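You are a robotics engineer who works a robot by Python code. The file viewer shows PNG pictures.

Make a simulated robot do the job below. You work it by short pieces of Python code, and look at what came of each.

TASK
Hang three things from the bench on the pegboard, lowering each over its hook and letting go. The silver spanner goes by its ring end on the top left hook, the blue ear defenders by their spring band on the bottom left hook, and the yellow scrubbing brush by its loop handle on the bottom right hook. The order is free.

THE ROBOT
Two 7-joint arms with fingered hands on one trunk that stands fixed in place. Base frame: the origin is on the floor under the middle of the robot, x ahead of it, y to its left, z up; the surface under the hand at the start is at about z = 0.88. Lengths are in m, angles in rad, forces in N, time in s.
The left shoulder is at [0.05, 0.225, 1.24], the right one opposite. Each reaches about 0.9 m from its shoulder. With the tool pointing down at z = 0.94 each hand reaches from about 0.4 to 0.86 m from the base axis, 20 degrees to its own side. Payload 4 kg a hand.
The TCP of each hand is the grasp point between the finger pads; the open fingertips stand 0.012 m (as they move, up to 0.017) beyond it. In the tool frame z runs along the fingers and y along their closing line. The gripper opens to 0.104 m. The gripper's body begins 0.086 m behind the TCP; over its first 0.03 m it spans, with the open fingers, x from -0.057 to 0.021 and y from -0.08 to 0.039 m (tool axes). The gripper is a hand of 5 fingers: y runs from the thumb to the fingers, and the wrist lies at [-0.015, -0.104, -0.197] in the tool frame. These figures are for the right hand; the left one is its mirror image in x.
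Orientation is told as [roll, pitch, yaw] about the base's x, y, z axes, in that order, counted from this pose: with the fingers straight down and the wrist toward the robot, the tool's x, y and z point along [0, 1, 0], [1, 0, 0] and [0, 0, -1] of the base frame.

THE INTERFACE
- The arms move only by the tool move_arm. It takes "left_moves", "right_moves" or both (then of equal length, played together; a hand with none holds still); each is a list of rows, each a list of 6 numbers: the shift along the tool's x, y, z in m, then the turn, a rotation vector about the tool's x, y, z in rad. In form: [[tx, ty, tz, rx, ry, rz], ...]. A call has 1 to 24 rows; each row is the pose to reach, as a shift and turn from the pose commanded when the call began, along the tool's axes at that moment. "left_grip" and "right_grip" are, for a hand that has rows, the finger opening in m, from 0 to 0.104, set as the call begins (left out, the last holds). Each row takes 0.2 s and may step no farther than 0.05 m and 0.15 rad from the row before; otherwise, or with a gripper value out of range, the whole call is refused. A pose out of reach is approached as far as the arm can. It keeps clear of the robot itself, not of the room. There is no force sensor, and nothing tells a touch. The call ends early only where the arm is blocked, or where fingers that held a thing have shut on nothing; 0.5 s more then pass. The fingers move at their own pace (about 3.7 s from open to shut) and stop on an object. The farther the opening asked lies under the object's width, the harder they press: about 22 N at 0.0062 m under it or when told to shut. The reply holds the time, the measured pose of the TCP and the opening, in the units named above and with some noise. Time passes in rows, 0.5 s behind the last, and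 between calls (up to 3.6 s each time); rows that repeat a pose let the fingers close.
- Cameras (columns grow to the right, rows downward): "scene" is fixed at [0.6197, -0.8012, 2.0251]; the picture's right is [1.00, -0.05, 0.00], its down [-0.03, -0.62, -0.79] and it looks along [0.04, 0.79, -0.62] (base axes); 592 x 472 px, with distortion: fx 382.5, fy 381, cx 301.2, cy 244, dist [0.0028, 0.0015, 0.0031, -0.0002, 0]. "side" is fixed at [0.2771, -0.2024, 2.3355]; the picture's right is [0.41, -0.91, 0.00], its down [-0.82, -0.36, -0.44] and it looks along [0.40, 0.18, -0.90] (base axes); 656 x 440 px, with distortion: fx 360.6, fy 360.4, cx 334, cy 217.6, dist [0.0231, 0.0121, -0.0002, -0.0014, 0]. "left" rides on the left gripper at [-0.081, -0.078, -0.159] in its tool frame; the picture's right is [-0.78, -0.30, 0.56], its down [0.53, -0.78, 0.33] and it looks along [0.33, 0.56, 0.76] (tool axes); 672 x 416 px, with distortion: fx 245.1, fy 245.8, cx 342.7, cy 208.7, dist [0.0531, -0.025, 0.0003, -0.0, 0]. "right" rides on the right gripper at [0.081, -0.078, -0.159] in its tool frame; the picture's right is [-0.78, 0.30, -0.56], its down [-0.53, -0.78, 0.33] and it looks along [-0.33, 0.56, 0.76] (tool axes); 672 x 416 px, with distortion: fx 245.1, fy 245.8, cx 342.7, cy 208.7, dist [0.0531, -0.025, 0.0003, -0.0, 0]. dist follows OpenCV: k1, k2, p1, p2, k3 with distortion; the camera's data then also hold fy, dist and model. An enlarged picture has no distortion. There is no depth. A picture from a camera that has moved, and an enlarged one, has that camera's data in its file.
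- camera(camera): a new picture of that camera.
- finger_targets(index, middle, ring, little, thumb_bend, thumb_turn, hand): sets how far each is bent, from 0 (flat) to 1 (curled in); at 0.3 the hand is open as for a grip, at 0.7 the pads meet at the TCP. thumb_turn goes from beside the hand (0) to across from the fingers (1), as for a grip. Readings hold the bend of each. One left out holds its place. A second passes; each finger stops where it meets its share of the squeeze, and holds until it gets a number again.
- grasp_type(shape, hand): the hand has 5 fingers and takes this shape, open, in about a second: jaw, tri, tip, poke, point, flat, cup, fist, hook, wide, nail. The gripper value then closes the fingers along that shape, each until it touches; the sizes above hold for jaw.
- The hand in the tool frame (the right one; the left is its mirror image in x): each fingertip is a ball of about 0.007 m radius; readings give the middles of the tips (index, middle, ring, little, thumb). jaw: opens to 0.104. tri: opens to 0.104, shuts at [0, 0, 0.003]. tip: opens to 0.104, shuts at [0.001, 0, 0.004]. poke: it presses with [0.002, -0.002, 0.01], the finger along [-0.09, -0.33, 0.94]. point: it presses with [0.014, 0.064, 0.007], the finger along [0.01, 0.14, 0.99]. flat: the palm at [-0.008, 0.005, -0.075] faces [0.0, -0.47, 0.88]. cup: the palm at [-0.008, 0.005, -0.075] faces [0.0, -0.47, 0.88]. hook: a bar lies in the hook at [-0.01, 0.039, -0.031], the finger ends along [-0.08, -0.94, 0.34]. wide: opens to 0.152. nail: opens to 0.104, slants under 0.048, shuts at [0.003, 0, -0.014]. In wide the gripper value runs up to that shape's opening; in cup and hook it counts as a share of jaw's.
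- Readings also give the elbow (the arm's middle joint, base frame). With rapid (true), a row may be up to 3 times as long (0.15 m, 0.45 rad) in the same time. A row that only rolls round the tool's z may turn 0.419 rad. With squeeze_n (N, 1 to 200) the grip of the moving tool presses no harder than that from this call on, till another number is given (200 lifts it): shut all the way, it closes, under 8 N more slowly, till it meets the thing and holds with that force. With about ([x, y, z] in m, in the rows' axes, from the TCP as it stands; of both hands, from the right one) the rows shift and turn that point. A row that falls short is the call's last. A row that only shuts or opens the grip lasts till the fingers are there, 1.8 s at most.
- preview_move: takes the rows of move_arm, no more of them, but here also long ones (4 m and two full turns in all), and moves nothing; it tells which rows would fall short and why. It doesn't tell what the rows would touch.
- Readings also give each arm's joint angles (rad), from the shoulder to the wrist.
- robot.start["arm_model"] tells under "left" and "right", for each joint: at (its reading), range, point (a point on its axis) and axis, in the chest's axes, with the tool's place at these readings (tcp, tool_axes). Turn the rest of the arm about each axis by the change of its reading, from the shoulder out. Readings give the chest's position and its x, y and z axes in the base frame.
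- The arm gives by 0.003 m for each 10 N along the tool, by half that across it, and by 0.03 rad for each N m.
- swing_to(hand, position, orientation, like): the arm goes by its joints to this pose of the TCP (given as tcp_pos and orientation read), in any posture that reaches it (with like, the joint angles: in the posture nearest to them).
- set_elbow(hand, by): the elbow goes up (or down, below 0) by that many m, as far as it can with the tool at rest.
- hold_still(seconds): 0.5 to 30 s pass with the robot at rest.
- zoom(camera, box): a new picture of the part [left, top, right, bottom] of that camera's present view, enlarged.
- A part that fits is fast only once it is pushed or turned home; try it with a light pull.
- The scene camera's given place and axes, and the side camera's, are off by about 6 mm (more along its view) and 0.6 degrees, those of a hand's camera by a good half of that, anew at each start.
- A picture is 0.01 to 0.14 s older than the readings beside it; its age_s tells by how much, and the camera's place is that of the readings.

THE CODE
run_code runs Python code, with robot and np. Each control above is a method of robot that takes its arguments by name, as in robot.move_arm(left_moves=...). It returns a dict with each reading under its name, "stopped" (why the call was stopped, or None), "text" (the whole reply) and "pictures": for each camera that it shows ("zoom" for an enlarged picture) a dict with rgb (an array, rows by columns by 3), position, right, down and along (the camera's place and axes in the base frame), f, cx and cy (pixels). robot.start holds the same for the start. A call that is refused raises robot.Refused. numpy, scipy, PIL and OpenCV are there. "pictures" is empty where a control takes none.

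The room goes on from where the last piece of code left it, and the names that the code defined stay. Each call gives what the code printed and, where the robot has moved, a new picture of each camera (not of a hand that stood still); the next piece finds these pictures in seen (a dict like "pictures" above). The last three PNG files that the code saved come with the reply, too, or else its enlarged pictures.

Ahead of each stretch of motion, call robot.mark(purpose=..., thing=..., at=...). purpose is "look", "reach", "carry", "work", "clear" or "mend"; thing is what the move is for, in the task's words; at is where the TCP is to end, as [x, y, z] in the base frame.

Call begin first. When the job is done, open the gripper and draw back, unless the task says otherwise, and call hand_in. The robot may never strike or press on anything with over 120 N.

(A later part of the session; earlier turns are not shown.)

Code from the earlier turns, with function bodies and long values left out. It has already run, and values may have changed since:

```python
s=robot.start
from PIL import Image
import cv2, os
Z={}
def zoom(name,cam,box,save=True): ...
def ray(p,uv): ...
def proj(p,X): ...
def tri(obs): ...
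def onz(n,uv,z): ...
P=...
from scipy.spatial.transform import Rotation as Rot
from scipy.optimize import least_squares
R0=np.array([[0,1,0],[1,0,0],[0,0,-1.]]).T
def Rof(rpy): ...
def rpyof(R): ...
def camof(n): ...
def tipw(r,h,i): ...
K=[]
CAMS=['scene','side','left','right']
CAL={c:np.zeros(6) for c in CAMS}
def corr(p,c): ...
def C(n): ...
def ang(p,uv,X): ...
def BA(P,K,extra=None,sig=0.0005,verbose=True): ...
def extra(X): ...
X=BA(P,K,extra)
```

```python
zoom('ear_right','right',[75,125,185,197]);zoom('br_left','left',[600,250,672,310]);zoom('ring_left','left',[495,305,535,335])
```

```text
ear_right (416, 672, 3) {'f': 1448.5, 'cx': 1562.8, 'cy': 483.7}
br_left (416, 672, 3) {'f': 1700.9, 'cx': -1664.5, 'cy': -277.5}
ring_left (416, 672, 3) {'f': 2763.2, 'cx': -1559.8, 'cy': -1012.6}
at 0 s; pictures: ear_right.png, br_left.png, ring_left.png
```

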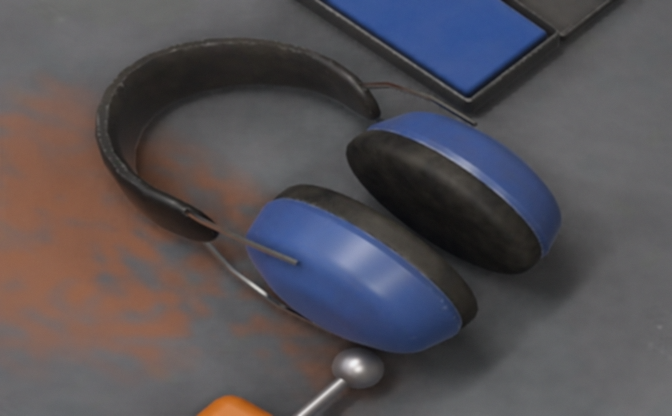

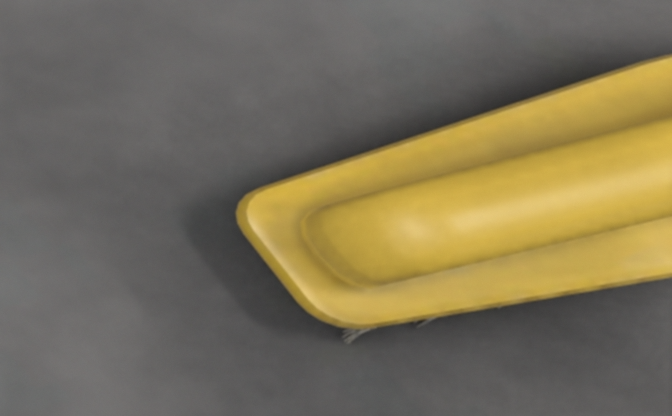

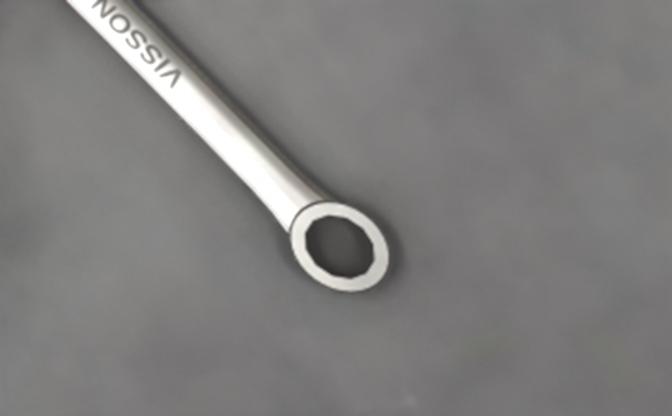

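```python
def T(*obs): 
    return tri([(C(n),uv) for n,uv in obs])
print('wire near top',T(('ear_side',(306,305)),('ear_left',(366,328)),('ear_right',(298,263))))
print('wire far top',T(('ear_side',(406,106)),('ear_left',(303,191)),('ear_right',(476,124)),('ear_scene',(403,206))))
print('wire near top+scene',T(('ear_side',(306,305)),('ear_left',(366,328)),('ear_right',(298,263)),('ear_scene',(164,224))))
print('wire near low',T(('ear_side',(314,341)),('ear_left',(383,349))))
def ortho(n,z,x0,x1,y0,y1,ppm=2500,grid=0.02):
    # picture: up = +x, left = +y
    W=int((y1-y0)*ppm);H=int((x1-x0)*ppm)
    ys=y1-np.arange(W)/ppm;xs=x1-np.arange(H)/ppm
    XX,YY=np.meshgrid(xs,ys,indexing='ij')
    uv=proj(C(n),np.stack([XX.ravel(),YY.ravel(),np.full(XX.size,z)],1)).reshape(H,W,2).astype(np.float32)
    im=cv2.remap(Z[n]['rgb'],uv[...,0],uv[...,1],cv2.INTER_CUBIC).copy()
    ov=im.copy()
    for x in np.arange(np.ceil(x0/grid)*grid,x1,grid):
        r=int(round((x1-x)*ppm));cv2.line(ov,(0,r),(W,r),(0,255,0),1);cv2.putText(im,'%.2f'%x,(0,r-2),0,.35,(255,255,0));cv2.putText(ov,'%.2f'%x,(0,r-2),0,.35,(255,255,0))
    for y in np.arange(np.ceil(y0/grid)*grid,y1,grid):
        c=int(round((y1-y)*ppm));cv2.line(ov,(c,0),(c,H),(0,255,0),1);cv2.putText(im,'%.2f'%y,(c+1,H-4),0,.35,(255,255,0));cv2.putText(ov,'%.2f'%y,(c+1,H-4),0,.35,(255,255,0))
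    return cv2.addWeighted(im,.7,ov,.3,0)
def save(n,im): Image.fromarray(im).save(n+'.png')
a=[ortho(n,0.915,0.50,0.70,0.23,0.47) for n in('ear_side','ear_left','ear_right','ear_scene')]
save('o',np.vstack([np.hstack(a[:2]),np.hstack(a[2:])]))
a=[ortho(n,0.912,0.30,0.42,-0.31,-0.09,3000) for n in('br_side','br_left','br_right','br_scene')]
save('o2',np.vstack([np.hstack(a[:2]),np.hstack(a[2:])]))
a=[ortho(n,0.886,0.32,0.52,0.11,0.27,3000) for n in('sp_side','sp_left','sp_scene')]
save('o3',np.hstack(a))
```

```text
wire near top (array([0.545 , 0.2985, 0.9505]), array([0.0003, 0.0002, 0.0002]))
wire far top (array([0.6567, 0.3043, 0.9522]), array([0.0003, 0.0002, 0.0002, 0.0003]))
wire near top+scene (array([0.5444, 0.2978, 0.9524]), array([0.0001, 0.0005, 0.0003, 0.0004]))
wire near low (array([0.54  , 0.3053, 0.894 ]), array([0.0004, 0.0004]))
at 0 s; pictures: o.png, o2.png, o3.png
```

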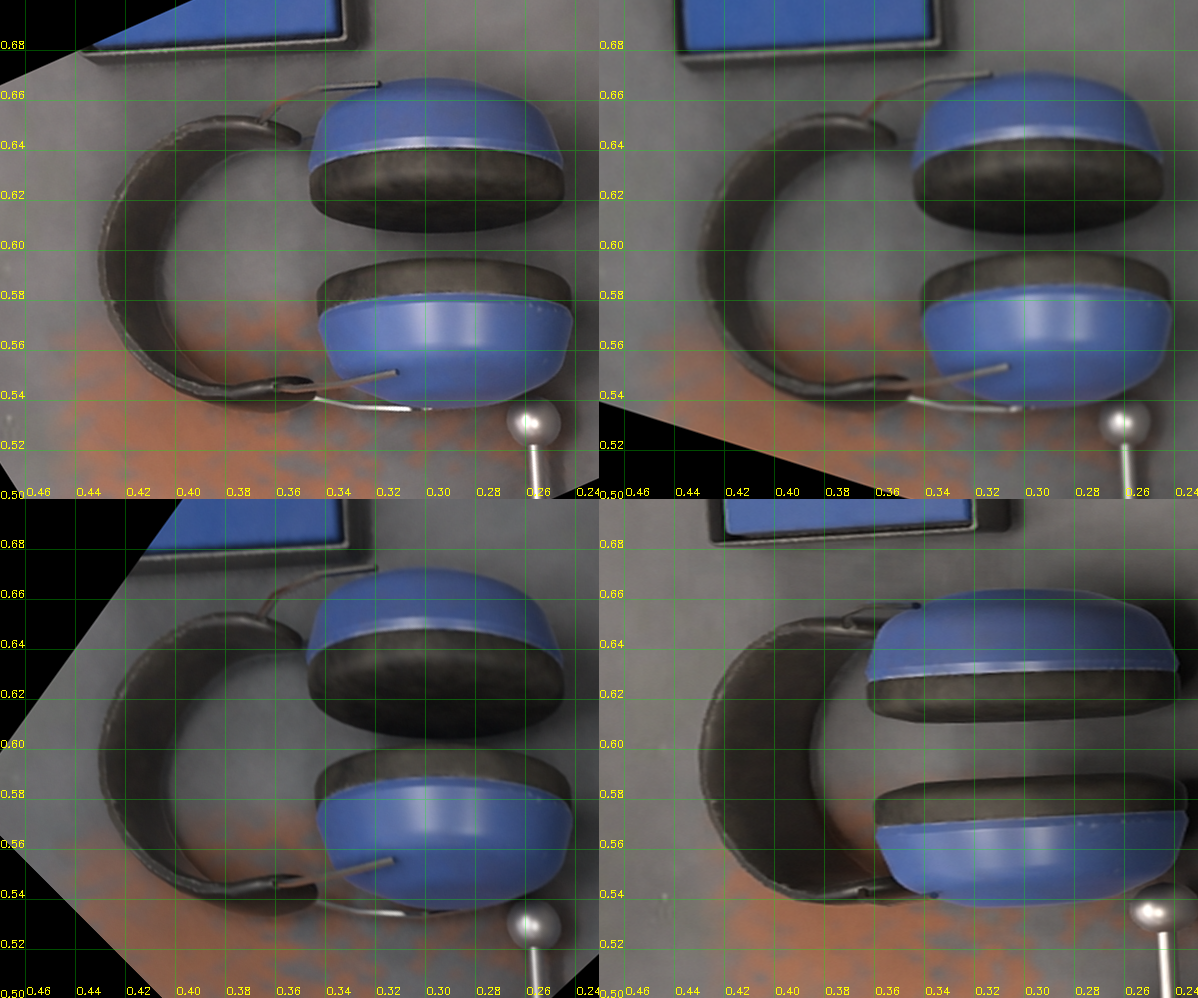

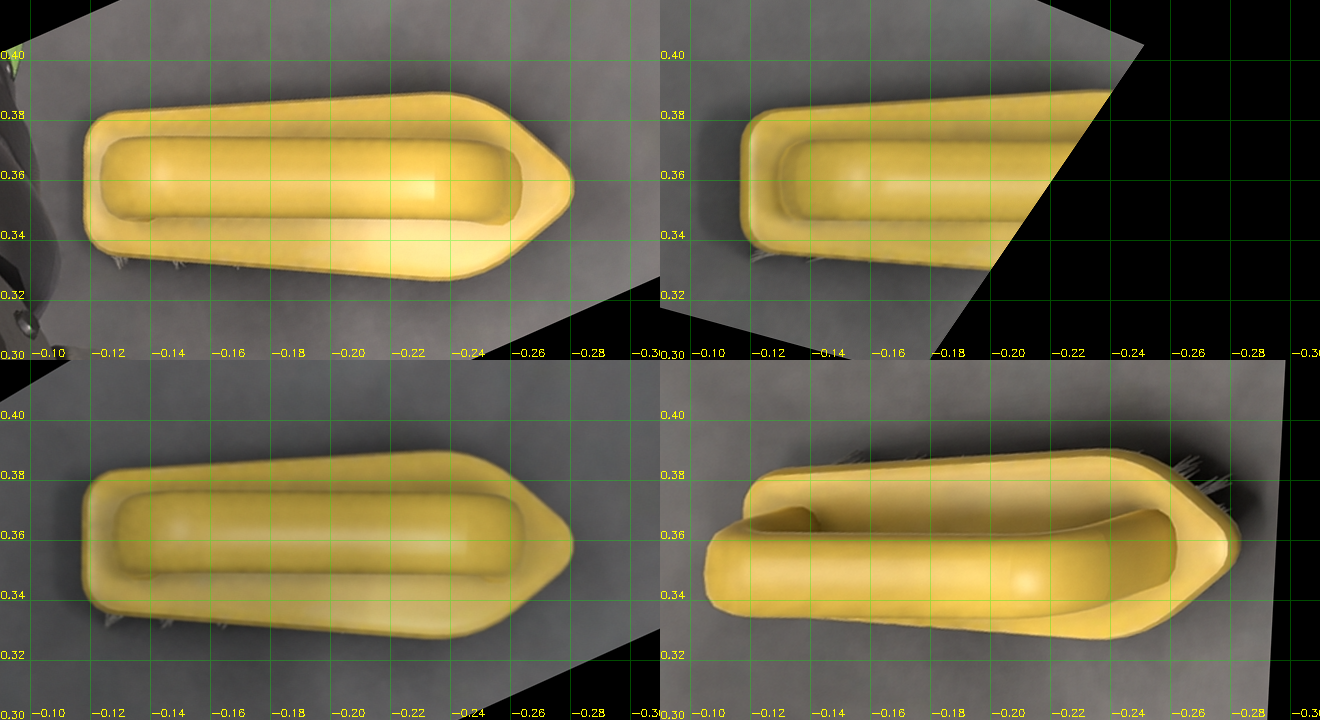

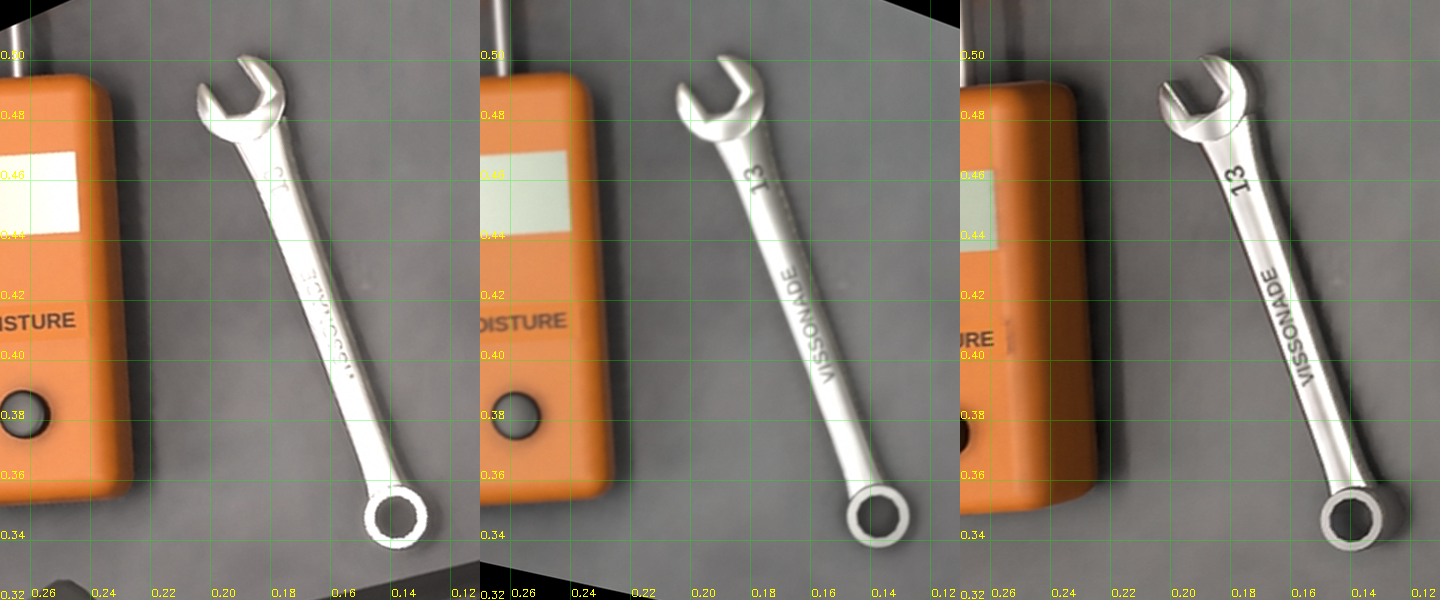

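```python
def pose(r,h): return np.array(r[h+'_tcp_pos']),Rof(r[h+'_orientation'])
def ontool(n,uv,r,h,xt):
    p,R=pose(r,h);o,d=ray(C(n),uv);o=R.T@(o-p);d=R.T@d
    return o+d*(xt-o[0])/d[0]
for nm,uv,xt in[('MCP',(377,225),-0.012),('PIP',(422,331),-0.018),('DIP',(450,381),-0.015),('tip',(467,409),-0.0056),('tbase',(228,200),-0.004),('tMCP',(213,300),-0.003),('tIP',(200,379),-0.010),('ttip',(199,421),0)]:
    print(nm,ontool('lh_scene',uv,s,'left',xt))
AM=s['arm_model'];CH=np.array([0,0,1.24])
def fk(h,q,full=False):
    m=AM[h];R=np.eye(3);t=np.zeros(3);pts=[];axs=[]
    for i in range(7):
        a=np.array(m['axis'][i]);a/=np.linalg.norm(a);c=np.array(m['point'][i])
        pts.append(R@c+t+CH);axs.append(R@a)
        Ri=Rot.from_rotvec(a*(q[i]-m['at'][i])).as_matrix()
        t=R@(c-Ri@c)+t;R=R@Ri
    Rt=np.array(m['tool_axes']).T;U,_,Vt=np.linalg.svd(Rt);Rt=U@Vt
    p=R@np.array(m['tcp'])+t+CH
    return (p,R@Rt,np.array(pts),np.array(axs)) if full else (p,R@Rt)
pt=np.array(AM['left']['point']);print(np.linalg.norm(pt[3]-pt[1]),np.linalg.norm(pt[5]-pt[3]))
for h in('left','right'):
    p,R,pts,axs=fk(h,np.zeros(7),True);print(h,'zero',p,'\n',R,'\n',pts,'\n',axs)
    print('wrist in tool',R.T@(pts[5]-p),'flange',R.T@(pts[6]-p),R.T@axs[6])
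for q4 in(0.035,0.2,0.4,0.6,2.513):
    q=np.zeros(7);q[3]=q4;pts=fk('left',q,True)[2];print(q4,np.linalg.norm(pts[5]-pts[1]))
```

```text
MCP [-0.012   0.0313 -0.0811]
PIP [-0.018   0.0444 -0.0377]
DIP [-0.015   0.0534 -0.0141]
tip [-0.0056  0.059   0.0024]
tbase [-0.004  -0.0286 -0.0919]
tMCP [-0.003  -0.0424 -0.0509]
tIP [-0.01   -0.0532 -0.0198]
ttip [ 0.     -0.0586  0.0025]
0.3505736156643851 0.3306375205568781
left zero [0.0146 0.2101 0.3396] 
 [[-0.0001  0.7985 -0.602 ]
 [ 1.      0.0002  0.    ]
 [ 0.0002 -0.602  -0.7985]] 
 [[0.05   0.155  1.24  ]
 [0.05   0.225  1.24  ]
 [0.05   0.225  1.135 ]
 [0.07   0.2251 0.89  ]
 [0.05   0.2251 0.7845]
 [0.05   0.2251 0.56  ]
 [0.0499 0.2251 0.505 ]] 
 [[ 0.     -1.      0.    ]
 [ 1.      0.     -0.0001]
 [ 0.     -0.0001  1.    ]
 [ 0.0001 -1.     -0.    ]
 [ 0.0002 -0.0001  1.    ]
 [ 0.0001 -1.     -0.0001]
 [ 0.0002 -0.0002  1.    ]]
wrist in tool [ 0.015  -0.1044 -0.1973] flange [ 0.015  -0.0713 -0.1534] [-0.     -0.6018 -0.7986]
right zero [ 0.0146 -0.21    0.3396] 
 [[-0.0002  0.7987 -0.6017]
 [ 1.      0.0002 -0.    ]
 [ 0.0001 -0.6017 -0.7987]] 
 [[ 0.05   -0.155   1.24  ]
 [ 0.05   -0.225   1.24  ]
 [ 0.05   -0.225   1.1349]
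 [ 0.07   -0.225   0.89  ]
 [ 0.0499 -0.225   0.7844]
 [ 0.0499 -0.2249  0.56  ]
 [ 0.0499 -0.225   0.505 ]] 
 [[ 0.     -1.      0.    ]
 [-1.      0.      0.    ]
 [-0.     -0.     -1.    ]
 [-0.0001 -1.      0.    ]
 [-0.      0.     -1.    ]
 [ 0.0001 -1.     -0.    ]
 [ 0.0001  0.0001 -1.    ]]
wrist in tool [-0.015  -0.1044 -0.1972] flange [-0.015  -0.0713 -0.1533] [-0.      0.6018  0.7987]
0.035 0.6806257982855922
0.2 0.6806298147333939
0.4 0.6744352026731675
0.6 0.661507880511881
2.513 0.24900688871510235
at 0 s; pictures: none, as the robot has not moved
```

```python
def Rx(a): return Rot.from_rotvec([a,0,0]).as_matrix()
def Ry(a): return Rot.from_rotvec([0,a,0]).as_matrix()
def Rz(a): return Rot.from_rotvec([0,0,a]).as_matrix()
def overlay(n,curves,scale=1):
    im=Z[n]['rgb'].copy()
    if scale!=1: im=cv2.resize(im,None,fx=scale,fy=scale,interpolation=cv2.INTER_CUBIC)
    cols=[(255,0,0),(0,255,0),(0,200,255),(255,0,255),(255,255,0),(255,128,0)]
    for i,c in enumerate(curves):
        uv=(proj(C(n),c)+.5)*scale-.5
        if len(uv)==1: cv2.circle(im,tuple(np.round(uv[0]*16).astype(int).tolist()),48,cols[i%6],1,cv2.LINE_AA,4)
        else: cv2.polylines(im,[np.round(uv*16).astype(np.int32)],False,cols[i%6],1,cv2.LINE_AA,4)
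    return im
def mosaic(ims,nc=2):
    H=max(i.shape[0] for i in ims);W=max(i.shape[1] for i in ims);nr=-(-len(ims)//nc)
    o=np.zeros((H*nr,W*nc,3),np.uint8)
    for k,i in enumerate(ims): o[k//nc*H:k//nc*H+i.shape[0],k%nc*W:k%nc*W+i.shape[1]]=i
    return o
# fit the band's upper edge
edge={'ear_side':[(262,80),(225,86),(186,105),(154,137),(138,180),(140,222),(160,256),(190,272)],
'ear_left':[(240,241),(219,259),(205,285),(202,315),(213,346),(238,369),(265,376)],
'ear_right':[(310,53),(262,43),(210,42),(160,52),(120,77),(100,115),(105,155),(130,184)],
'ear_scene':[(165,155),(185,122),(225,100),(275,92),(325,99),(365,119),(384,148)]}
def bandc(v,a,w=0,dr=0):
    cx,cy,cz,ax,ay,tilt=v;R=Rz(0.045)@Rx(tilt)
    a=np.atleast_1d(a)
    return np.array([cx,cy,cz])+np.stack([(ax+dr)*np.sin(a),(ay+dr)*np.cos(a),0*a+w],1)@R.T
aa=np.linspace(-1.9,1.9,1500)
def res(v):
    r=[]
    for n,pts in edge.items():
        uv=proj(C(n),bandc(v,aa))
        for q in pts: r.append(np.min(np.linalg.norm(uv-q,axis=1)))
    return r
o=least_squares(res,[0.597,0.378,0.924,0.052,0.052,-0.17],diff_step=1e-3);bv=o.x;print(bv,np.round(o.fun,1))
a=np.linspace(-1.9,1.9,60)
save('o',mosaic([overlay(n,[bandc(bv,a),bandc(bv,a,-0.036)]) for n in edge]))
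def hsec(y,zc,a=0.013,b=0.008):
    t=np.linspace(0,2*np.pi,40);xc=0.3595+(y+0.12)*0.013
    return np.stack([xc+a*np.cos(t),0*t+y,zc+b*np.sin(t)],1)
save('o2',mosaic([overlay(n,[hsec(y,0.953) for y in(-0.15,-0.19,-0.23)]) for n in('br_scene','br_side','br_right','br_left')]))
```

```text
[ 0.5955  0.3758  0.92    0.0545  0.0539 -0.1128] [1.9 0.2 0.3 0.8 1.2 1.2 0.1 1.3 0.4 1.6 1.6 1.2 1.6 2.3 2.  1.4 0.8 0.5 1.5 1.4 0.2 2.  1.6 0.7 0.5 1.2 0.7 0.7 0.9 0. ]
at 0 s; pictures: o.png, o2.png
```

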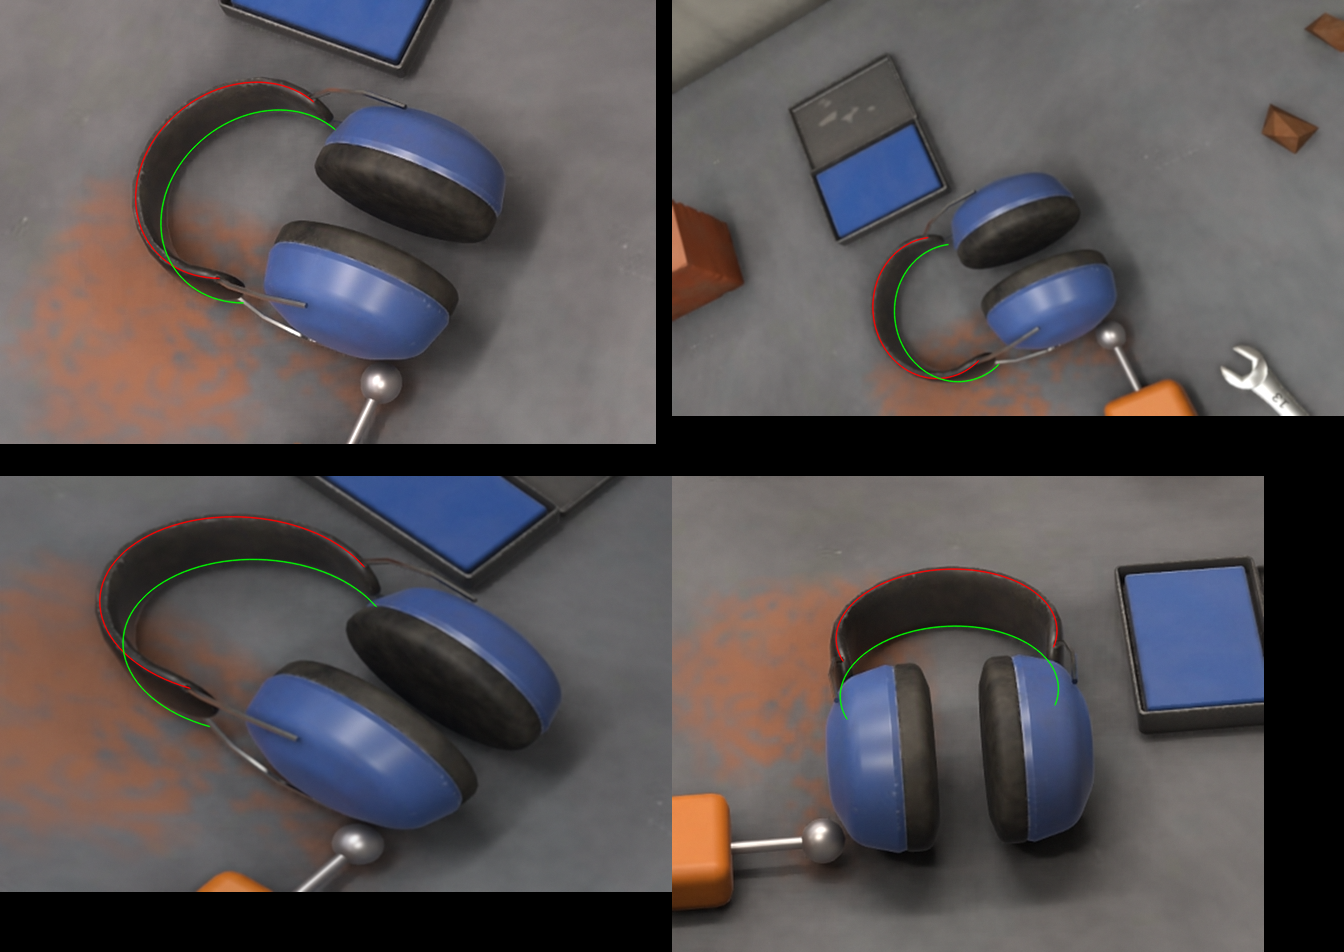

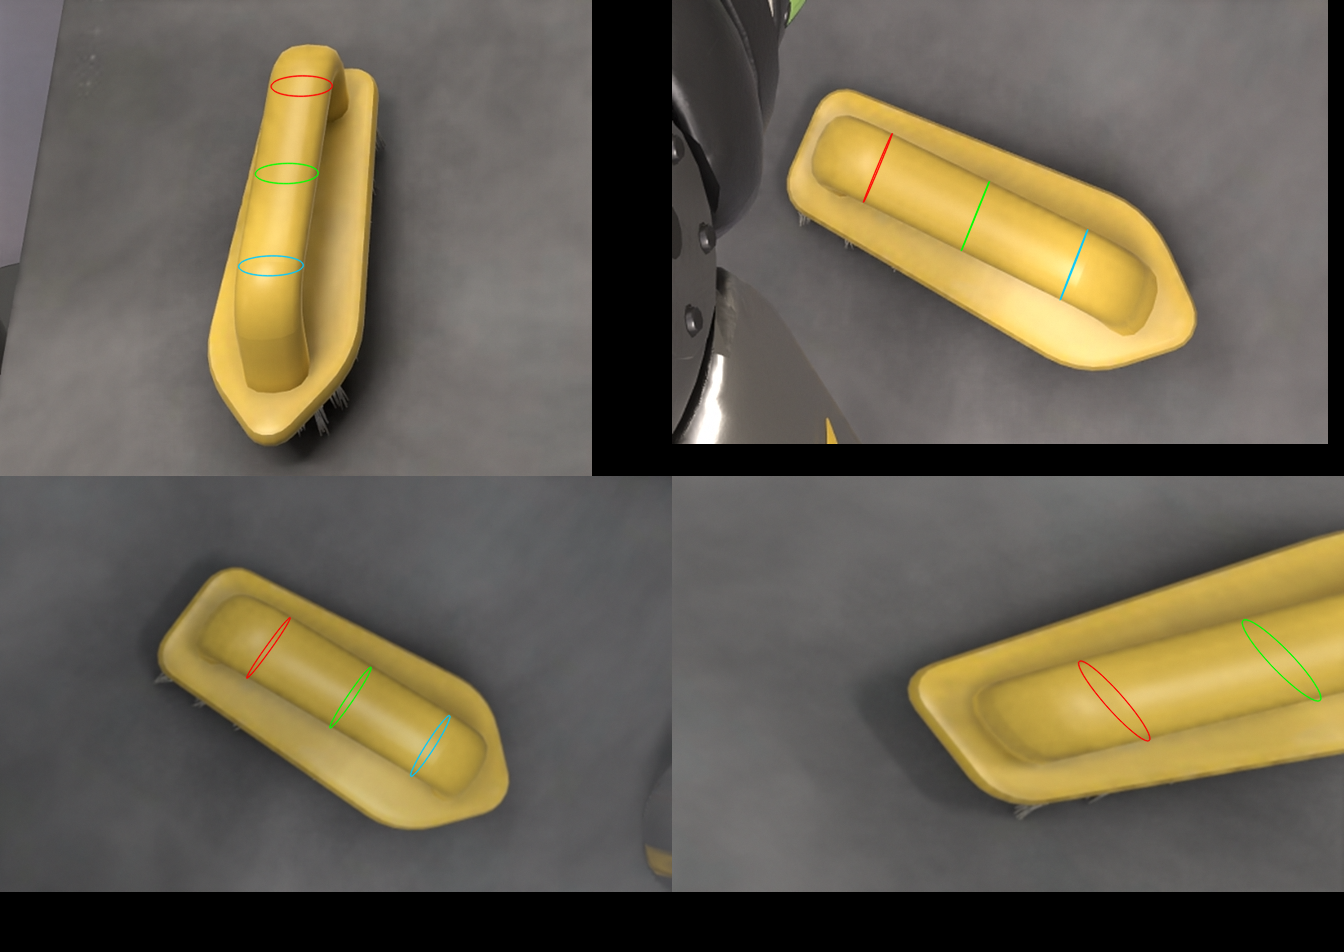

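```python
from scipy.interpolate import CubicSpline, BSpline
from scipy.spatial.transform import RotationSpline, Slerp
D=np.deg2rad
SH={'left':np.array([0.05,0.225,1.24]),'right':np.array([0.05,-0.225,1.24])}
def wrist(h,p,R): return p+R@np.array([0.015 if h=='left' else -0.015,-0.1044,-0.1973])
def wd(h,p,R): return np.linalg.norm(wrist(h,p,R)-SH[h])
def ik(h,p,R,q0,sw=None,w=0.002):
    rg=np.array(AM[h]['range']);q0=np.clip(q0,rg[:,0]+1e-4,rg[:,1]-1e-4)
    W=wrist(h,p,R);u=(W-SH[h])/np.linalg.norm(W-SH[h])
    out=np.array([0,1. if h=='left' else -1,0]);out=out-u*(out@u);out/=np.linalg.norm(out);dn=np.cross(out,u)*(1 if h=='left' else -1)
    def res(q):
        pp,RR,pts,_=fk(h,q,True);r=list((pp-p)*10)+list(Rot.from_matrix(RR@R.T).as_rotvec()*2)+list(w*(q-q0))
        if sw is not None:
            e=pts[3]-SH[h];a=np.arctan2(e@out,e@dn);r.append(0.1*(a-sw))
        return r
    o=least_squares(res,q0,bounds=(rg[:,0],rg[:,1]))
    return o.x,np.linalg.norm(o.fun[:6]),fk(h,o.x,True)[2][3]
BY=0.0595;nb=Rz(BY)[:,0];lb=Rz(BY)[:,1];up=np.array([0,0,1.])
# ear defenders
E0=np.array([0.5957,0.373,0.904]);RE0=Rz(0.045)@Rx(-0.16)
th=D(35)
gE_p=np.array([0.054*np.sin(th),0.054*np.cos(th),0.005]);gE_R=Rz(np.pi/2-th)@R0
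REh=np.stack([-lb,up,-nb],1)
Eh=X['bl_bend']+nb*0.032+up*(-0.002+0.006-0.054)
q=np.array([0.3,0.4,0,1.3,0,-1.0,0.])
for nm,(Ep,ER) in {'pick':(E0,RE0),'hang':(Eh,REh),'hang up':(Eh+0.035*up,REh)}.items():
    p,R=Ep+ER@gE_p,ER@gE_R;print(nm,p,rpyof(R),wd('left',p,R))
    for sw in(0.3,0.8,1.3): print('  ',sw,*ik('left',p,R,q,sw))
for h in('left','right'):
    W=wrist(h,*pose(s,h));u=(W-SH[h])/np.linalg.norm(W-SH[h])
    out=np.array([0,1. if h=='left' else -1,0]);out=out-u*(out@u);out/=np.linalg.norm(out);dn=np.cross(out,u)*(1 if h=='left' else -1)
    e=np.array(s[h+'_elbow'])-SH[h];print('start swivel',np.arctan2(e@out,e@dn))
CMD={h:pose(s,h) for h in('left','right')}
CMD['left']=(CMD['left'][0],Rof([0,0,0.1133]));CMD['right']=(CMD['right'][0],Rof([0,0,0.1133]))
def torows(h,poses):
    p0,Rc=CMD[h]
    return [[float(v) for v in np.r_[Rc.T@(p-p0),Rot.from_matrix(Rc.T@R).as_rotvec()]] for p,R in poses]
pg,Rg=E0+RE0@gE_p,RE0@gE_R
r=robot.preview_move(left_moves=torows('left',[(pg-Rg[:,2]*0.10,Rg),(pg,Rg)]));print(r)
```

```text
pick [0.6246 0.4188 0.9019] [-0.0923  0.1309  0.9989] 0.5413857590524274
   0.3 [ 0.5985  0.3992 -0.0527  1.4228  0.0167 -1.6407  0.9253] 2.9817328573966603e-06 [0.2484 0.3602 0.9845]
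   0.8 [ 0.698   0.7028 -0.4949  1.4228  0.4022 -1.5708  1.2515] 4.1786095853313055e-06 [0.2391 0.444  1.0421]
   1.3 [ 1.03    0.9222 -1.1277  1.423   0.7501 -1.3881  1.5315] 5.225046762186007e-06 [0.248  0.493  1.1312]
hang [0.8541 0.2903 1.3774] [ 1.5708 -0.9599 -1.5113] 0.6187462469768557
   0.3 [ 1.1924  0.3173 -0.1722  0.9811  1.8164 -0.3423 -1.9961] 4.135127371093568e-05 [0.3672 0.331  1.1351]
   0.8 [ 1.2859  0.5174 -0.6375  0.9811  2.8623 -0.1682 -2.6387] 0.0003585890914761893 [0.3521 0.3878 1.1683]
   1.3 [ 1.2897  0.5215 -0.646   0.9817  2.8623 -0.1667 -2.631 ] 0.00801944448543447 [0.3517 0.389  1.1695]
hang up [0.8541 0.2903 1.4124] [ 1.5708 -0.9599 -1.5113] 0.6231413083807823
   0.3 [ 1.2654  0.3135 -0.178   0.9497  1.7021 -0.3535 -1.8775] 3.776759315615996e-05 [0.3745 0.3297 1.1584]
   0.8 [ 1.3621  0.5125 -0.6616  0.9497  2.6502 -0.1574 -2.4013] 0.00012033688410076327 [0.3576 0.386  1.191 ]
   1.3 [ 1.3847  0.5356 -0.7305  0.9502  2.8623 -0.146  -2.5574] 0.007215115775869246 [0.3552 0.3922 1.1977]
start swivel 1.7103376857664565
start swivel 1.529895967703428
{'stopped': None, 'text': 'every row is in reach\nleft fingertips at the last pose, as now bent (base frame): [[0.662, 0.464, 0.892], [0.648, 0.473, 0.889], [0.634, 0.484, 0.891], [0.62, 0.492, 0.909], [0.594, 0.369, 0.908]]', 'every row is in reach': '', 'left fingertips at the last pose, as now bent (base frame)': [[0.662, 0.464, 0.892], [0.648, 0.473, 0.889], [0.634, 0.484, 0.891], [0.62, 0.492, 0.909], [0.594, 0.369, 0.908]], 'pictures': {}}
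at 0 s; pictures: scene, side
```

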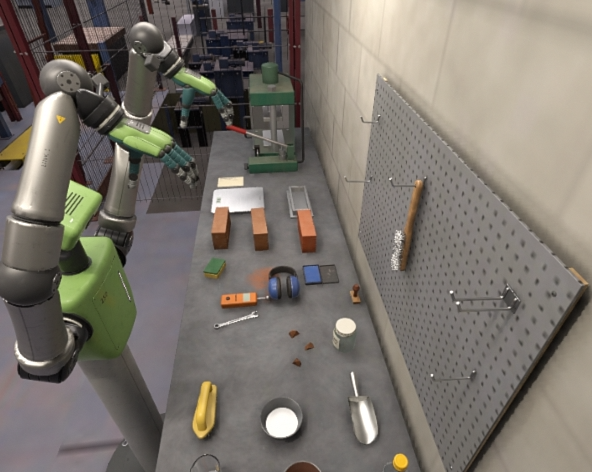

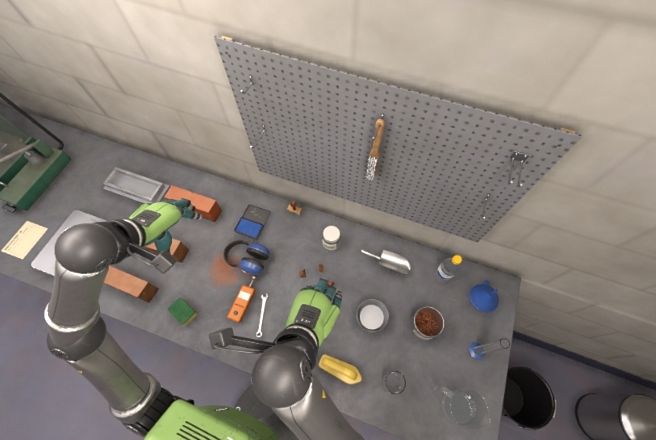

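```python
LAST={'r':s};LOG=[]
def lerp(A,B,t):
    return (A[0]*(1-t)+B[0]*t, A[1]@Rot.from_rotvec(Rot.from_matrix(A[1].T@B[1]).as_rotvec()*t).as_matrix())
def dist(A,B): return max(np.linalg.norm(A[0]-B[0])/0.05,Rot.from_matrix(A[1].T@B[1]).magnitude()/0.15)
def path(start,keys,v=0.9,acc=0.2,blend=0.5):
    # keys: poses; corners are rounded; v: speed of each leg as a share of the row limit
    Ks=[start]+list(keys);n=len(keys);vs=[v]*n if np.isscalar(v) else list(v);bl=[blend]*(n-1) if np.isscalar(blend) else list(blend)
    pts=[start];vl=[0]
    for i in range(n):
        t0=bl[i-1] if i>0 else 0;t1=1-bl[i] if i<n-1 else 1
        if t1>t0+1e-6:
            for t in np.linspace(t0,t1,40)[1:]: pts.append(lerp(Ks[i],Ks[i+1],t));vl.append(vs[i])
        if i<n-1:
            A=lerp(Ks[i],Ks[i+1],t1);B=lerp(Ks[i+1],Ks[i+2],bl[i])
            for t in np.linspace(0,1,40)[1:]: pts.append(lerp(lerp(A,Ks[i+1],t),lerp(Ks[i+1],B,t),t));vl.append(vs[i]*(1-t)+vs[i+1]*t)
    return timed(pts,vl,acc)
def timed(pts,vl,acc):
    ds=np.array([max(dist(a,b),1e-7) for a,b in zip(pts[:-1],pts[1:])]);vl=np.array(vl,float);vl[0]=vl[-1]=0
    for i in range(len(ds)): vl[i+1]=min(vl[i+1],np.sqrt(vl[i]**2+2*acc*ds[i]))
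    for i in range(len(ds)-1,-1,-1): vl[i]=min(vl[i],np.sqrt(vl[i+1]**2+2*acc*ds[i]))
    t=np.r_[0,np.cumsum(2*ds/(vl[:-1]+vl[1:]))];N=int(np.ceil(t[-1]));out=[]
    for k in range(1,N+1):
        u=np.interp(t[-1]*k/N,t,np.arange(len(t)));i=min(int(u),len(t)-2);out.append(lerp(pts[i],pts[i+1],u-i))
    return out
def report(r,h):
    p,R=pose(r,h)
    print('t',r['t'],'stopped',r['stopped'],'tcp',p,'err',p-CMD[h][0],'rot err',Rot.from_matrix(R@CMD[h][1].T).as_rotvec())
    print(' gap',r[h+'_finger_gap'],'bend',r[h+'_bend'],'\n tips',r[h+'_fingertips'],'\n q',r[h+'_joint angles'],'elbow',r[h+'_elbow'])
def prev(h,poses):
    print(len(poses),'rows:',robot.preview_move(**{h+'_moves':torows(h,poses)})['text'])
def go(h,poses,grip=None,**kw):
    a={h+'_moves':torows(h,poses)}
    if grip is not None: a[h+'_grip']=float(grip)
    r=robot.move_arm(**a,**kw);LAST['r']=r;LOG.append(r)
    CMD[h]=poses[-1]
    report(r,h)
    if r['stopped']: print(r['text']);CMD[h]=pose(r,h)
    return r
def mark(purpose,thing,p): robot.mark(purpose=purpose,thing=thing,at=[round(float(v),4) for v in p])
gE_R=Rz(np.pi/2-th)@Ry(D(10))@R0
pg,Rg=E0+RE0@gE_p,RE0@gE_R
print(Rg)
for sw in(0.3,0.8,1.3): print('  ',sw,*ik('left',Eh+REh@gE_p,Rot.from_rotvec(lb*D(5)).as_matrix()@REh@gE_R,q,sw))
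pre=(pg+np.array([0,0.005,0.085]),Rg)
pl=path(CMD['left'],[pre],v=0.9,acc=0.18)
prev('left',pl)
mark('reach','blue ear defenders',pg)
r=go('left',pl,grip=0.034)
print(r['text'])
```

```text
[[-0.8438  0.5297 -0.0861]
 [ 0.5288  0.7934 -0.3015]
 [-0.0914 -0.3    -0.9496]]
   0.3 [ 1.2335  0.2982 -0.1753  1.0757  0.8193 -0.4504 -1.0069] 1.4332909034720568e-05 [0.3732 0.3246 1.1475]
   0.8 [ 1.3418  0.5243 -0.6548  1.0757  0.7369 -0.2603 -0.4671] 1.629097963653579e-05 [0.3546 0.3897 1.1853]
   1.3 [ 1.5819  0.6703 -1.225   1.0757 -0.088  -0.1574  0.8034] 2.3085476468849537e-05 [0.3359 0.4277 1.25  ]
21 rows: every row is in reach
left fingertips at the last pose, as now bent (base frame): [[0.661, 0.466, 0.967], [0.647, 0.475, 0.964], [0.634, 0.486, 0.966], [0.621, 0.498, 0.984], [0.594, 0.377, 1.003]]
t 4.7 stopped None tcp [0.6251 0.424  0.9866] err [ 0.0005  0.0002 -0.0003] rot err [ 0.0011 -0.0031  0.0015]
 gap 0.033 bend [0.57, 0.57, 0.57, 0.57, 0.57, 1.0] 
 tips [[-0.0061, 0.0239, 0.004], [0.0104, 0.0236, 0.0035], [0.0274, 0.0244, -0.0002], [0.0428, 0.0267, -0.0116], [0.0002, -0.0243, 0.0035]] 
 q [1.838, 0.932, -2.11, 1.349, 1.459, -1.152, 1.487] elbow [0.2654, 0.496, 1.2902]
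t: 4.7
left_tcp_pos: [0.6251, 0.424, 0.9866]
left_orientation: [-0.098, 0.302, 0.983]
left_finger_gap: 0.033
left_shape: jaw
left_bend: [0.57, 0.57, 0.57, 0.57, 0.57, 1.0]
left_fingertips: [[-0.0061, 0.0239, 0.004], [0.0104, 0.0236, 0.0035], [0.0274, 0.0244, -0.0002], [0.0428, 0.0267, -0.0116], [0.0002, -0.0243, 0.0035]]
left_joint angles: [1.838, 0.932, -2.11, 1.349, 1.459, -1.152, 1.487]
left_elbow: [0.2654, 0.496, 1.2902]
right_tcp_pos: [0.3753, -0.1081, 1.6359]
right_orientation: [-0.002, -0.001, 0.113]
right_finger_gap: 0.1037
right_shape: jaw
right_bend: [0.3, 0.3, 0.3, 0.3, 0.3, 0.97]
right_fingertips: [[0.0062, 0.0581, 0.0032], [-0.0112, 0.0591, 0.0038], [-0.0276, 0.0589, -0.0001], [-0.0434, 0.0566, -0.0186], [-0.0002, -0.0587, 0.0017]]
right_joint angles: [2.773, 0.253, -1.55, 0.813, 1.941, -2.011, 0.579]
right_elbow: [0.1756, -0.293, 1.5604]
left joints allow a turn about the tool's z of: [2.094, -1.222]
chest position: [-0.0003, -0.0008, 1.24]
chest axes: [[1.0, 0.0, 0.0], [0.0, 1.0, 0.0001], [0.0, -0.0001, 1.0]]
at 5 s; pictures: scene, left, side
```

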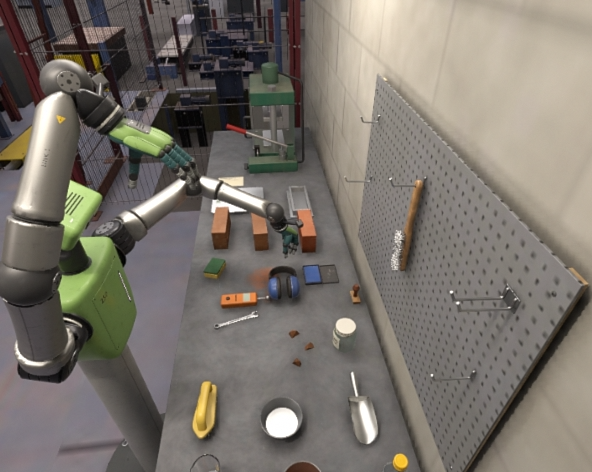

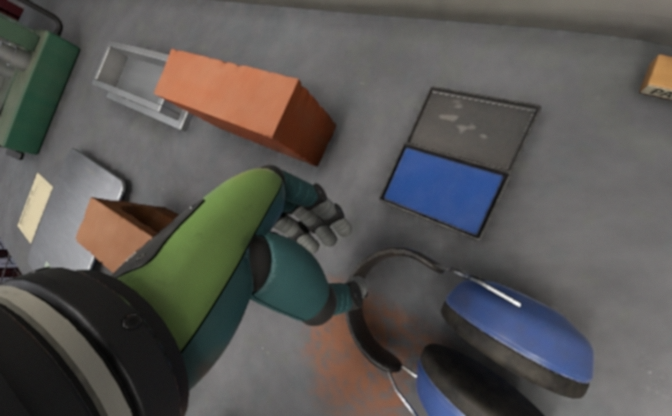

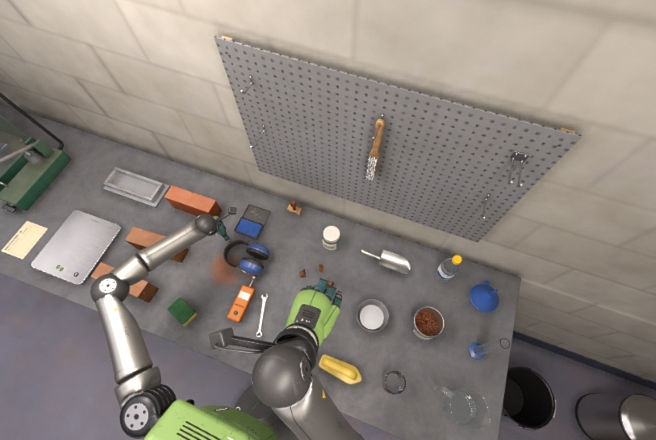

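```python
r1=r
zoom('e1_left','left',[335,225,600,400],False);zoom('pad_left','left',[350,80,600,245],False);zoom('pad_scene','scene',[296,252,346,292],False);zoom('pad_side','side',[225,200,283,242],False)
a=np.linspace(-1.9,1.9,60)
save('o',overlay('e1_left',[bandc(bv,a),bandc(bv,a,-0.036),[np.array([0.6567,0.3043,0.9522])]],2))
save('o2',mosaic([Z[n]['rgb'] for n in('pad_left','ear_left','pad_scene','pad_side')]))
```

```text
e1_left (416, 672, 3) {'f': 595.9, 'cx': 38.7, 'cy': -38.5}
pad_left (416, 672, 3) {'f': 625.8, 'cx': 6.5, 'cy': 323.7}
pad_scene (476, 592, 3) {'f': 4532.2, 'cx': 61.5, 'cy': -94.8}
pad_side (444, 656, 3) {'f': 3807.5, 'cx': 1170.4, 'cy': 186.1}
at 5 s; pictures: o.png, o2.png
```

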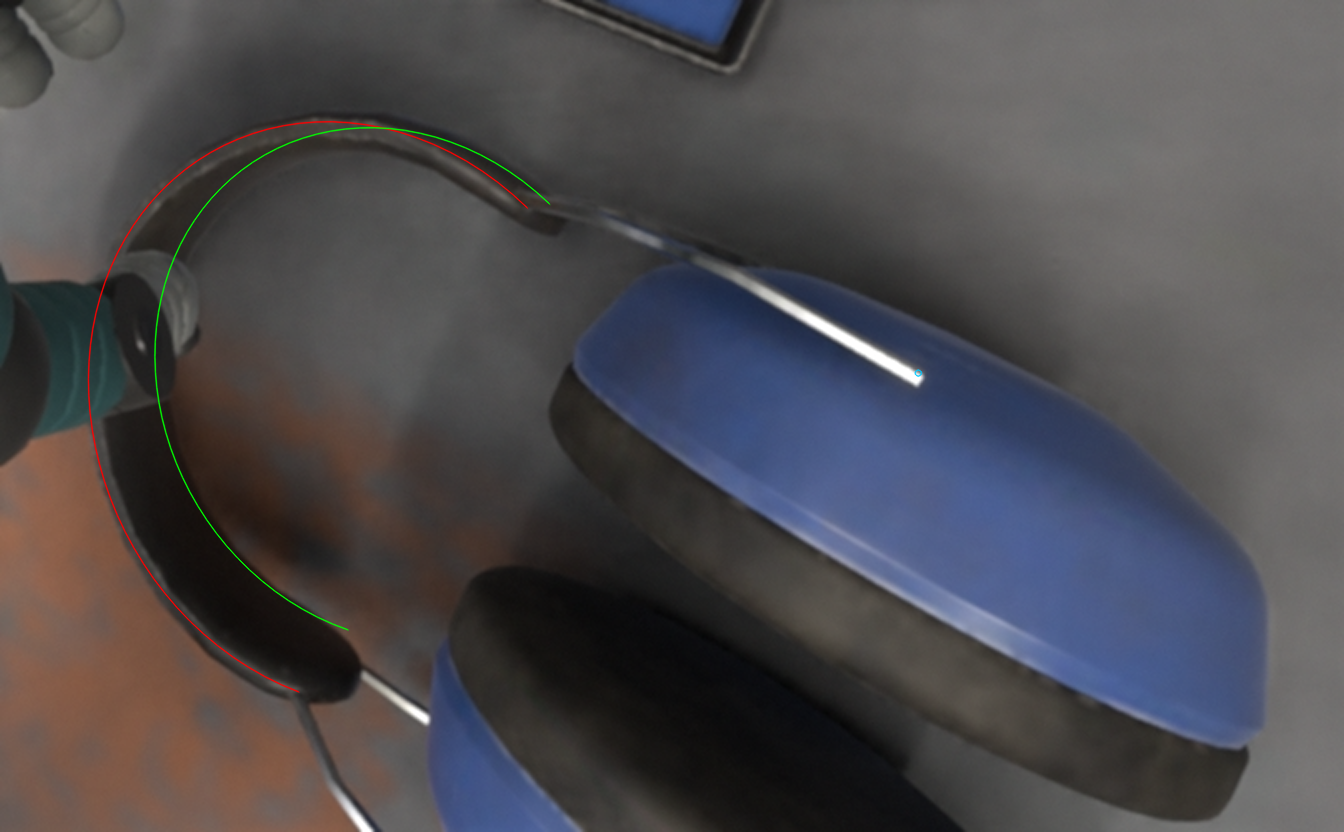

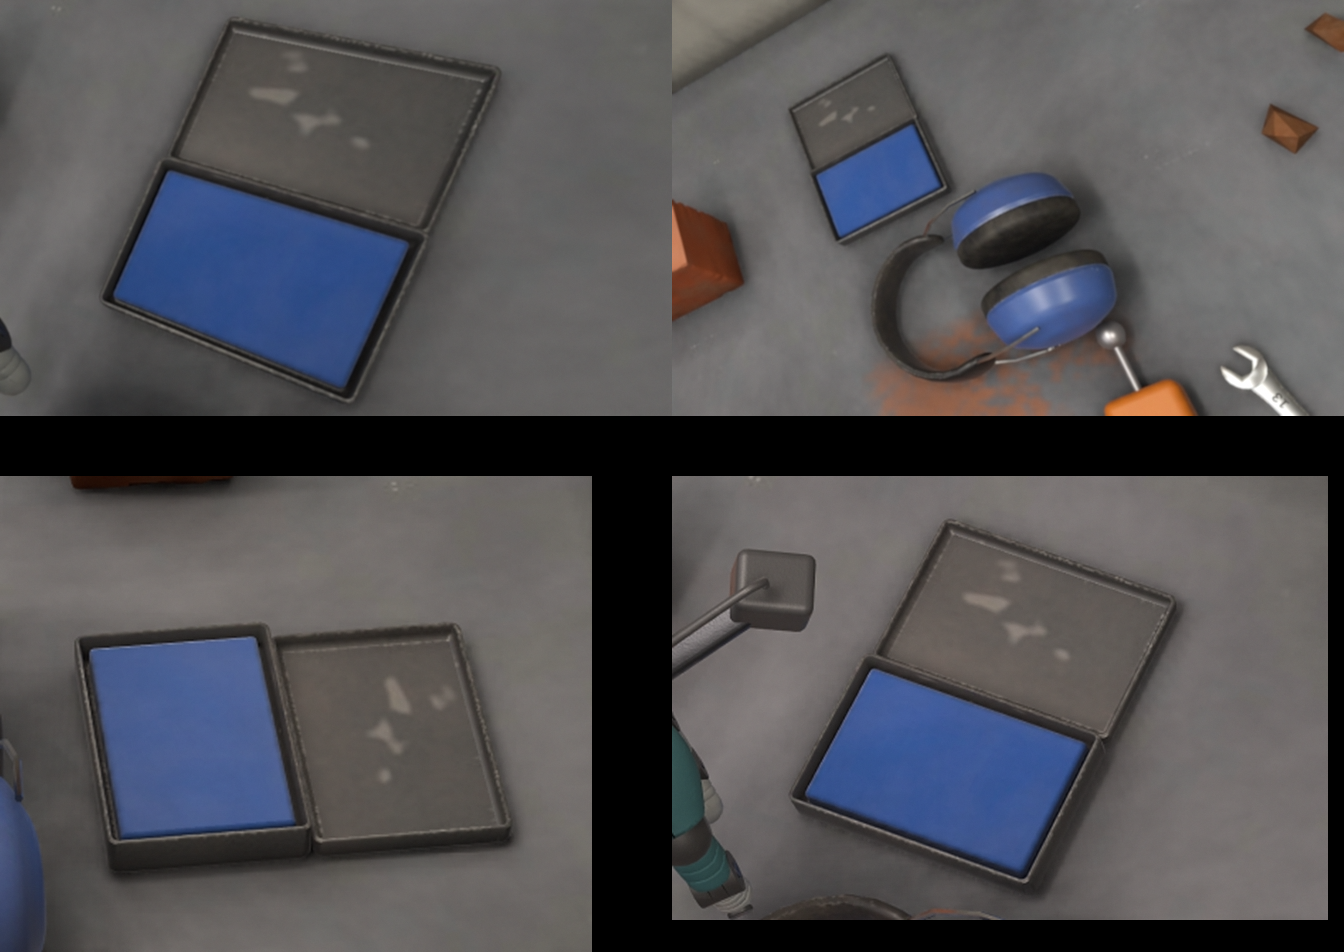

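```python
for n in('e1_left','pad_left'): print(Z[n]['position'],Z[n]['along'],Z[n]['right'])
print(seen['left']['position'],seen['left']['along'],seen['left']['right'])
for rr,pp in((r1,Z['e1_left']),(s,Z['sp_left'])):
    p,R=pose(rr,'left');print(R.T@(pp['position']-p),R.T@pp['along'],R.T@pp['right'])
p,R=CMD['left'];pp=Z['e1_left'];print(R.T@(pp['position']-p),R.T@pp['along'],R.T@pp['right'])
P['spot']=[('pad_left',(360,142.5)),('ear_left',(199,108.5)),('pad_scene',(384.5,299.5)),('pad_side',(390,178))]
P['speck']=[('pad_left',(56,8)),('pad_scene',(395,11)),('pad_side',(82,4))]
P['wire']=[('ear_side',(406,106)),('ear_left',(303,191)),('ear_right',(476,124)),('ear_scene',(403,206)),('e1_left',(460,190))]
X=BA(P,K,extra)
```

```text
[0.6673 0.3659 1.1671] [-0.0496  0.3901 -0.9195] [ 0.4523 -0.8119 -0.3689]
[0.6673 0.3659 1.1671] [-0.0496  0.3901 -0.9195] [ 0.4523 -0.8119 -0.3689]
[0.6673 0.3659 1.1671] [-0.0496  0.3901 -0.9195] [ 0.4523 -0.8119 -0.3689]
[-0.0831 -0.0775 -0.1575] [0.3336 0.5572 0.7605] [-0.7758 -0.2959  0.5571]
[-0.0812 -0.0753 -0.1588] [0.333  0.5561 0.7615] [-0.7772 -0.2954  0.5556]
[-0.0831 -0.0774 -0.1573] [0.3322 0.559  0.7598] [-0.7773 -0.2939  0.5561]
scene [-0.003   0.0029  0.0091 -0.0118 -0.0039 -0.0012] [0.0024 0.0022 0.0026 0.0016 0.0018 0.0023]
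side [ 0.0021 -0.0031 -0.0003 -0.0052  0.0028 -0.0007] [0.002  0.0019 0.0024 0.0016 0.0014 0.0022]
left [ 0.0006 -0.0005 -0.0024  0.0036  0.0003 -0.0003] [0.0015 0.0013 0.0015 0.0018 0.0016 0.0022]
right [-0.001   0.0002 -0.0021  0.0029 -0.0016 -0.0022] [0.0017 0.0015 0.0013 0.0023 0.0017 0.0019]
tl_tip [0.8508 0.3204 1.6025] sd [0.0016 0.0017 0.0017] res [0.     0.0001 0.0001]
tl_bend [0.8604 0.3211 1.584 ] sd [0.0016 0.0017 0.0017] res [0.0002 0.0001 0.0002]
tl_root [0.9033 0.3236 1.5821] sd [0.0017 0.0017 0.0017] res [0.0001 0.0002 0.0002]
bl_tip [0.816  0.3183 1.4014] sd [0.0015 0.0015 0.0018] res [0.0001 0.0001 0.0001]
bl_bend [0.8249 0.319  1.3835] sd [0.0015 0.0015 0.0018] res [0.0003 0.0003 0.0004]
bl_root [0.9031 0.3235 1.3786] sd [0.0016 0.0016 0.0019] res [0.0003 0.0003 0.0001]
br_tip [ 0.8702 -0.4179  1.4001] sd [0.0021 0.002  0.002 ] res [0. 0.]
br_bend [ 0.8785 -0.4179  1.3833] sd [0.0021 0.002  0.002 ] res [0. 0.]
br_root [ 0.947  -0.4135  1.3785] sd [0.0022 0.002  0.002 ] res [0. 0.]
ring [0.3476 0.1366 0.8891] sd [0.0013 0.0014 0.0027] res [0.0003 0.0004 0.0005 0.0001]
jaw1 [0.4918 0.2025 0.8856] sd [0.0013 0.0014 0.0027] res [0.0002 0.0006 0.0006 0.0004]
jaw2 [0.5014 0.1894 0.8848] sd [0.0013 0.0014 0.0027] res [0.0003 0.0003 0.001  0.0009]
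ball [0.5351 0.2628 0.8946] sd [0.0013 0.0015 0.0027] res [0.0001 0.0002 0.0002 0.0001 0.0002]
button [0.3804 0.2534 0.9136] sd [0.0012 0.0015 0.0028] res [0.0006 0.0003 0.0004 0.0008]
trA [ 0.8597 -0.408   1.604 ] sd [0.002  0.002  0.0017] res [0.0002 0.0003 0.0001]
trB [ 0.8608 -0.4298  1.604 ] sd [0.002  0.0021 0.0017] res [0.     0.0001 0.0001]
screw [ 0.9563 -0.4698  1.6604] sd [0.0023 0.0022 0.0018] res [0.0001 0.0002 0.0002]
mid [ 0.8487 -0.0625  1.604 ] sd [0.0017 0.0016 0.0015] res [0.     0.0001 0.0001]
cap [ 0.858  -0.4398  1.0961] sd [0.0022 0.0019 0.0023] res [0.     0.0003 0.0006 0.0004]
spot [0.7906 0.3799 0.8843] sd [0.0016 0.0014 0.0025] res [0.     0.0002 0.0001 0.0003]
speck [0.8119 0.5437 0.8813] sd [0.0019 0.0024 0.0034] res [0.0003 0.0002 0.0004]
wire [0.6563 0.3036 0.9532] sd [0.0012 0.0013 0.0018] res [0.0003 0.0002 0.0001 0.0003 0.0001]
cost 10.453472230369059
at 5 s; pictures: none, as the robot has not moved
```

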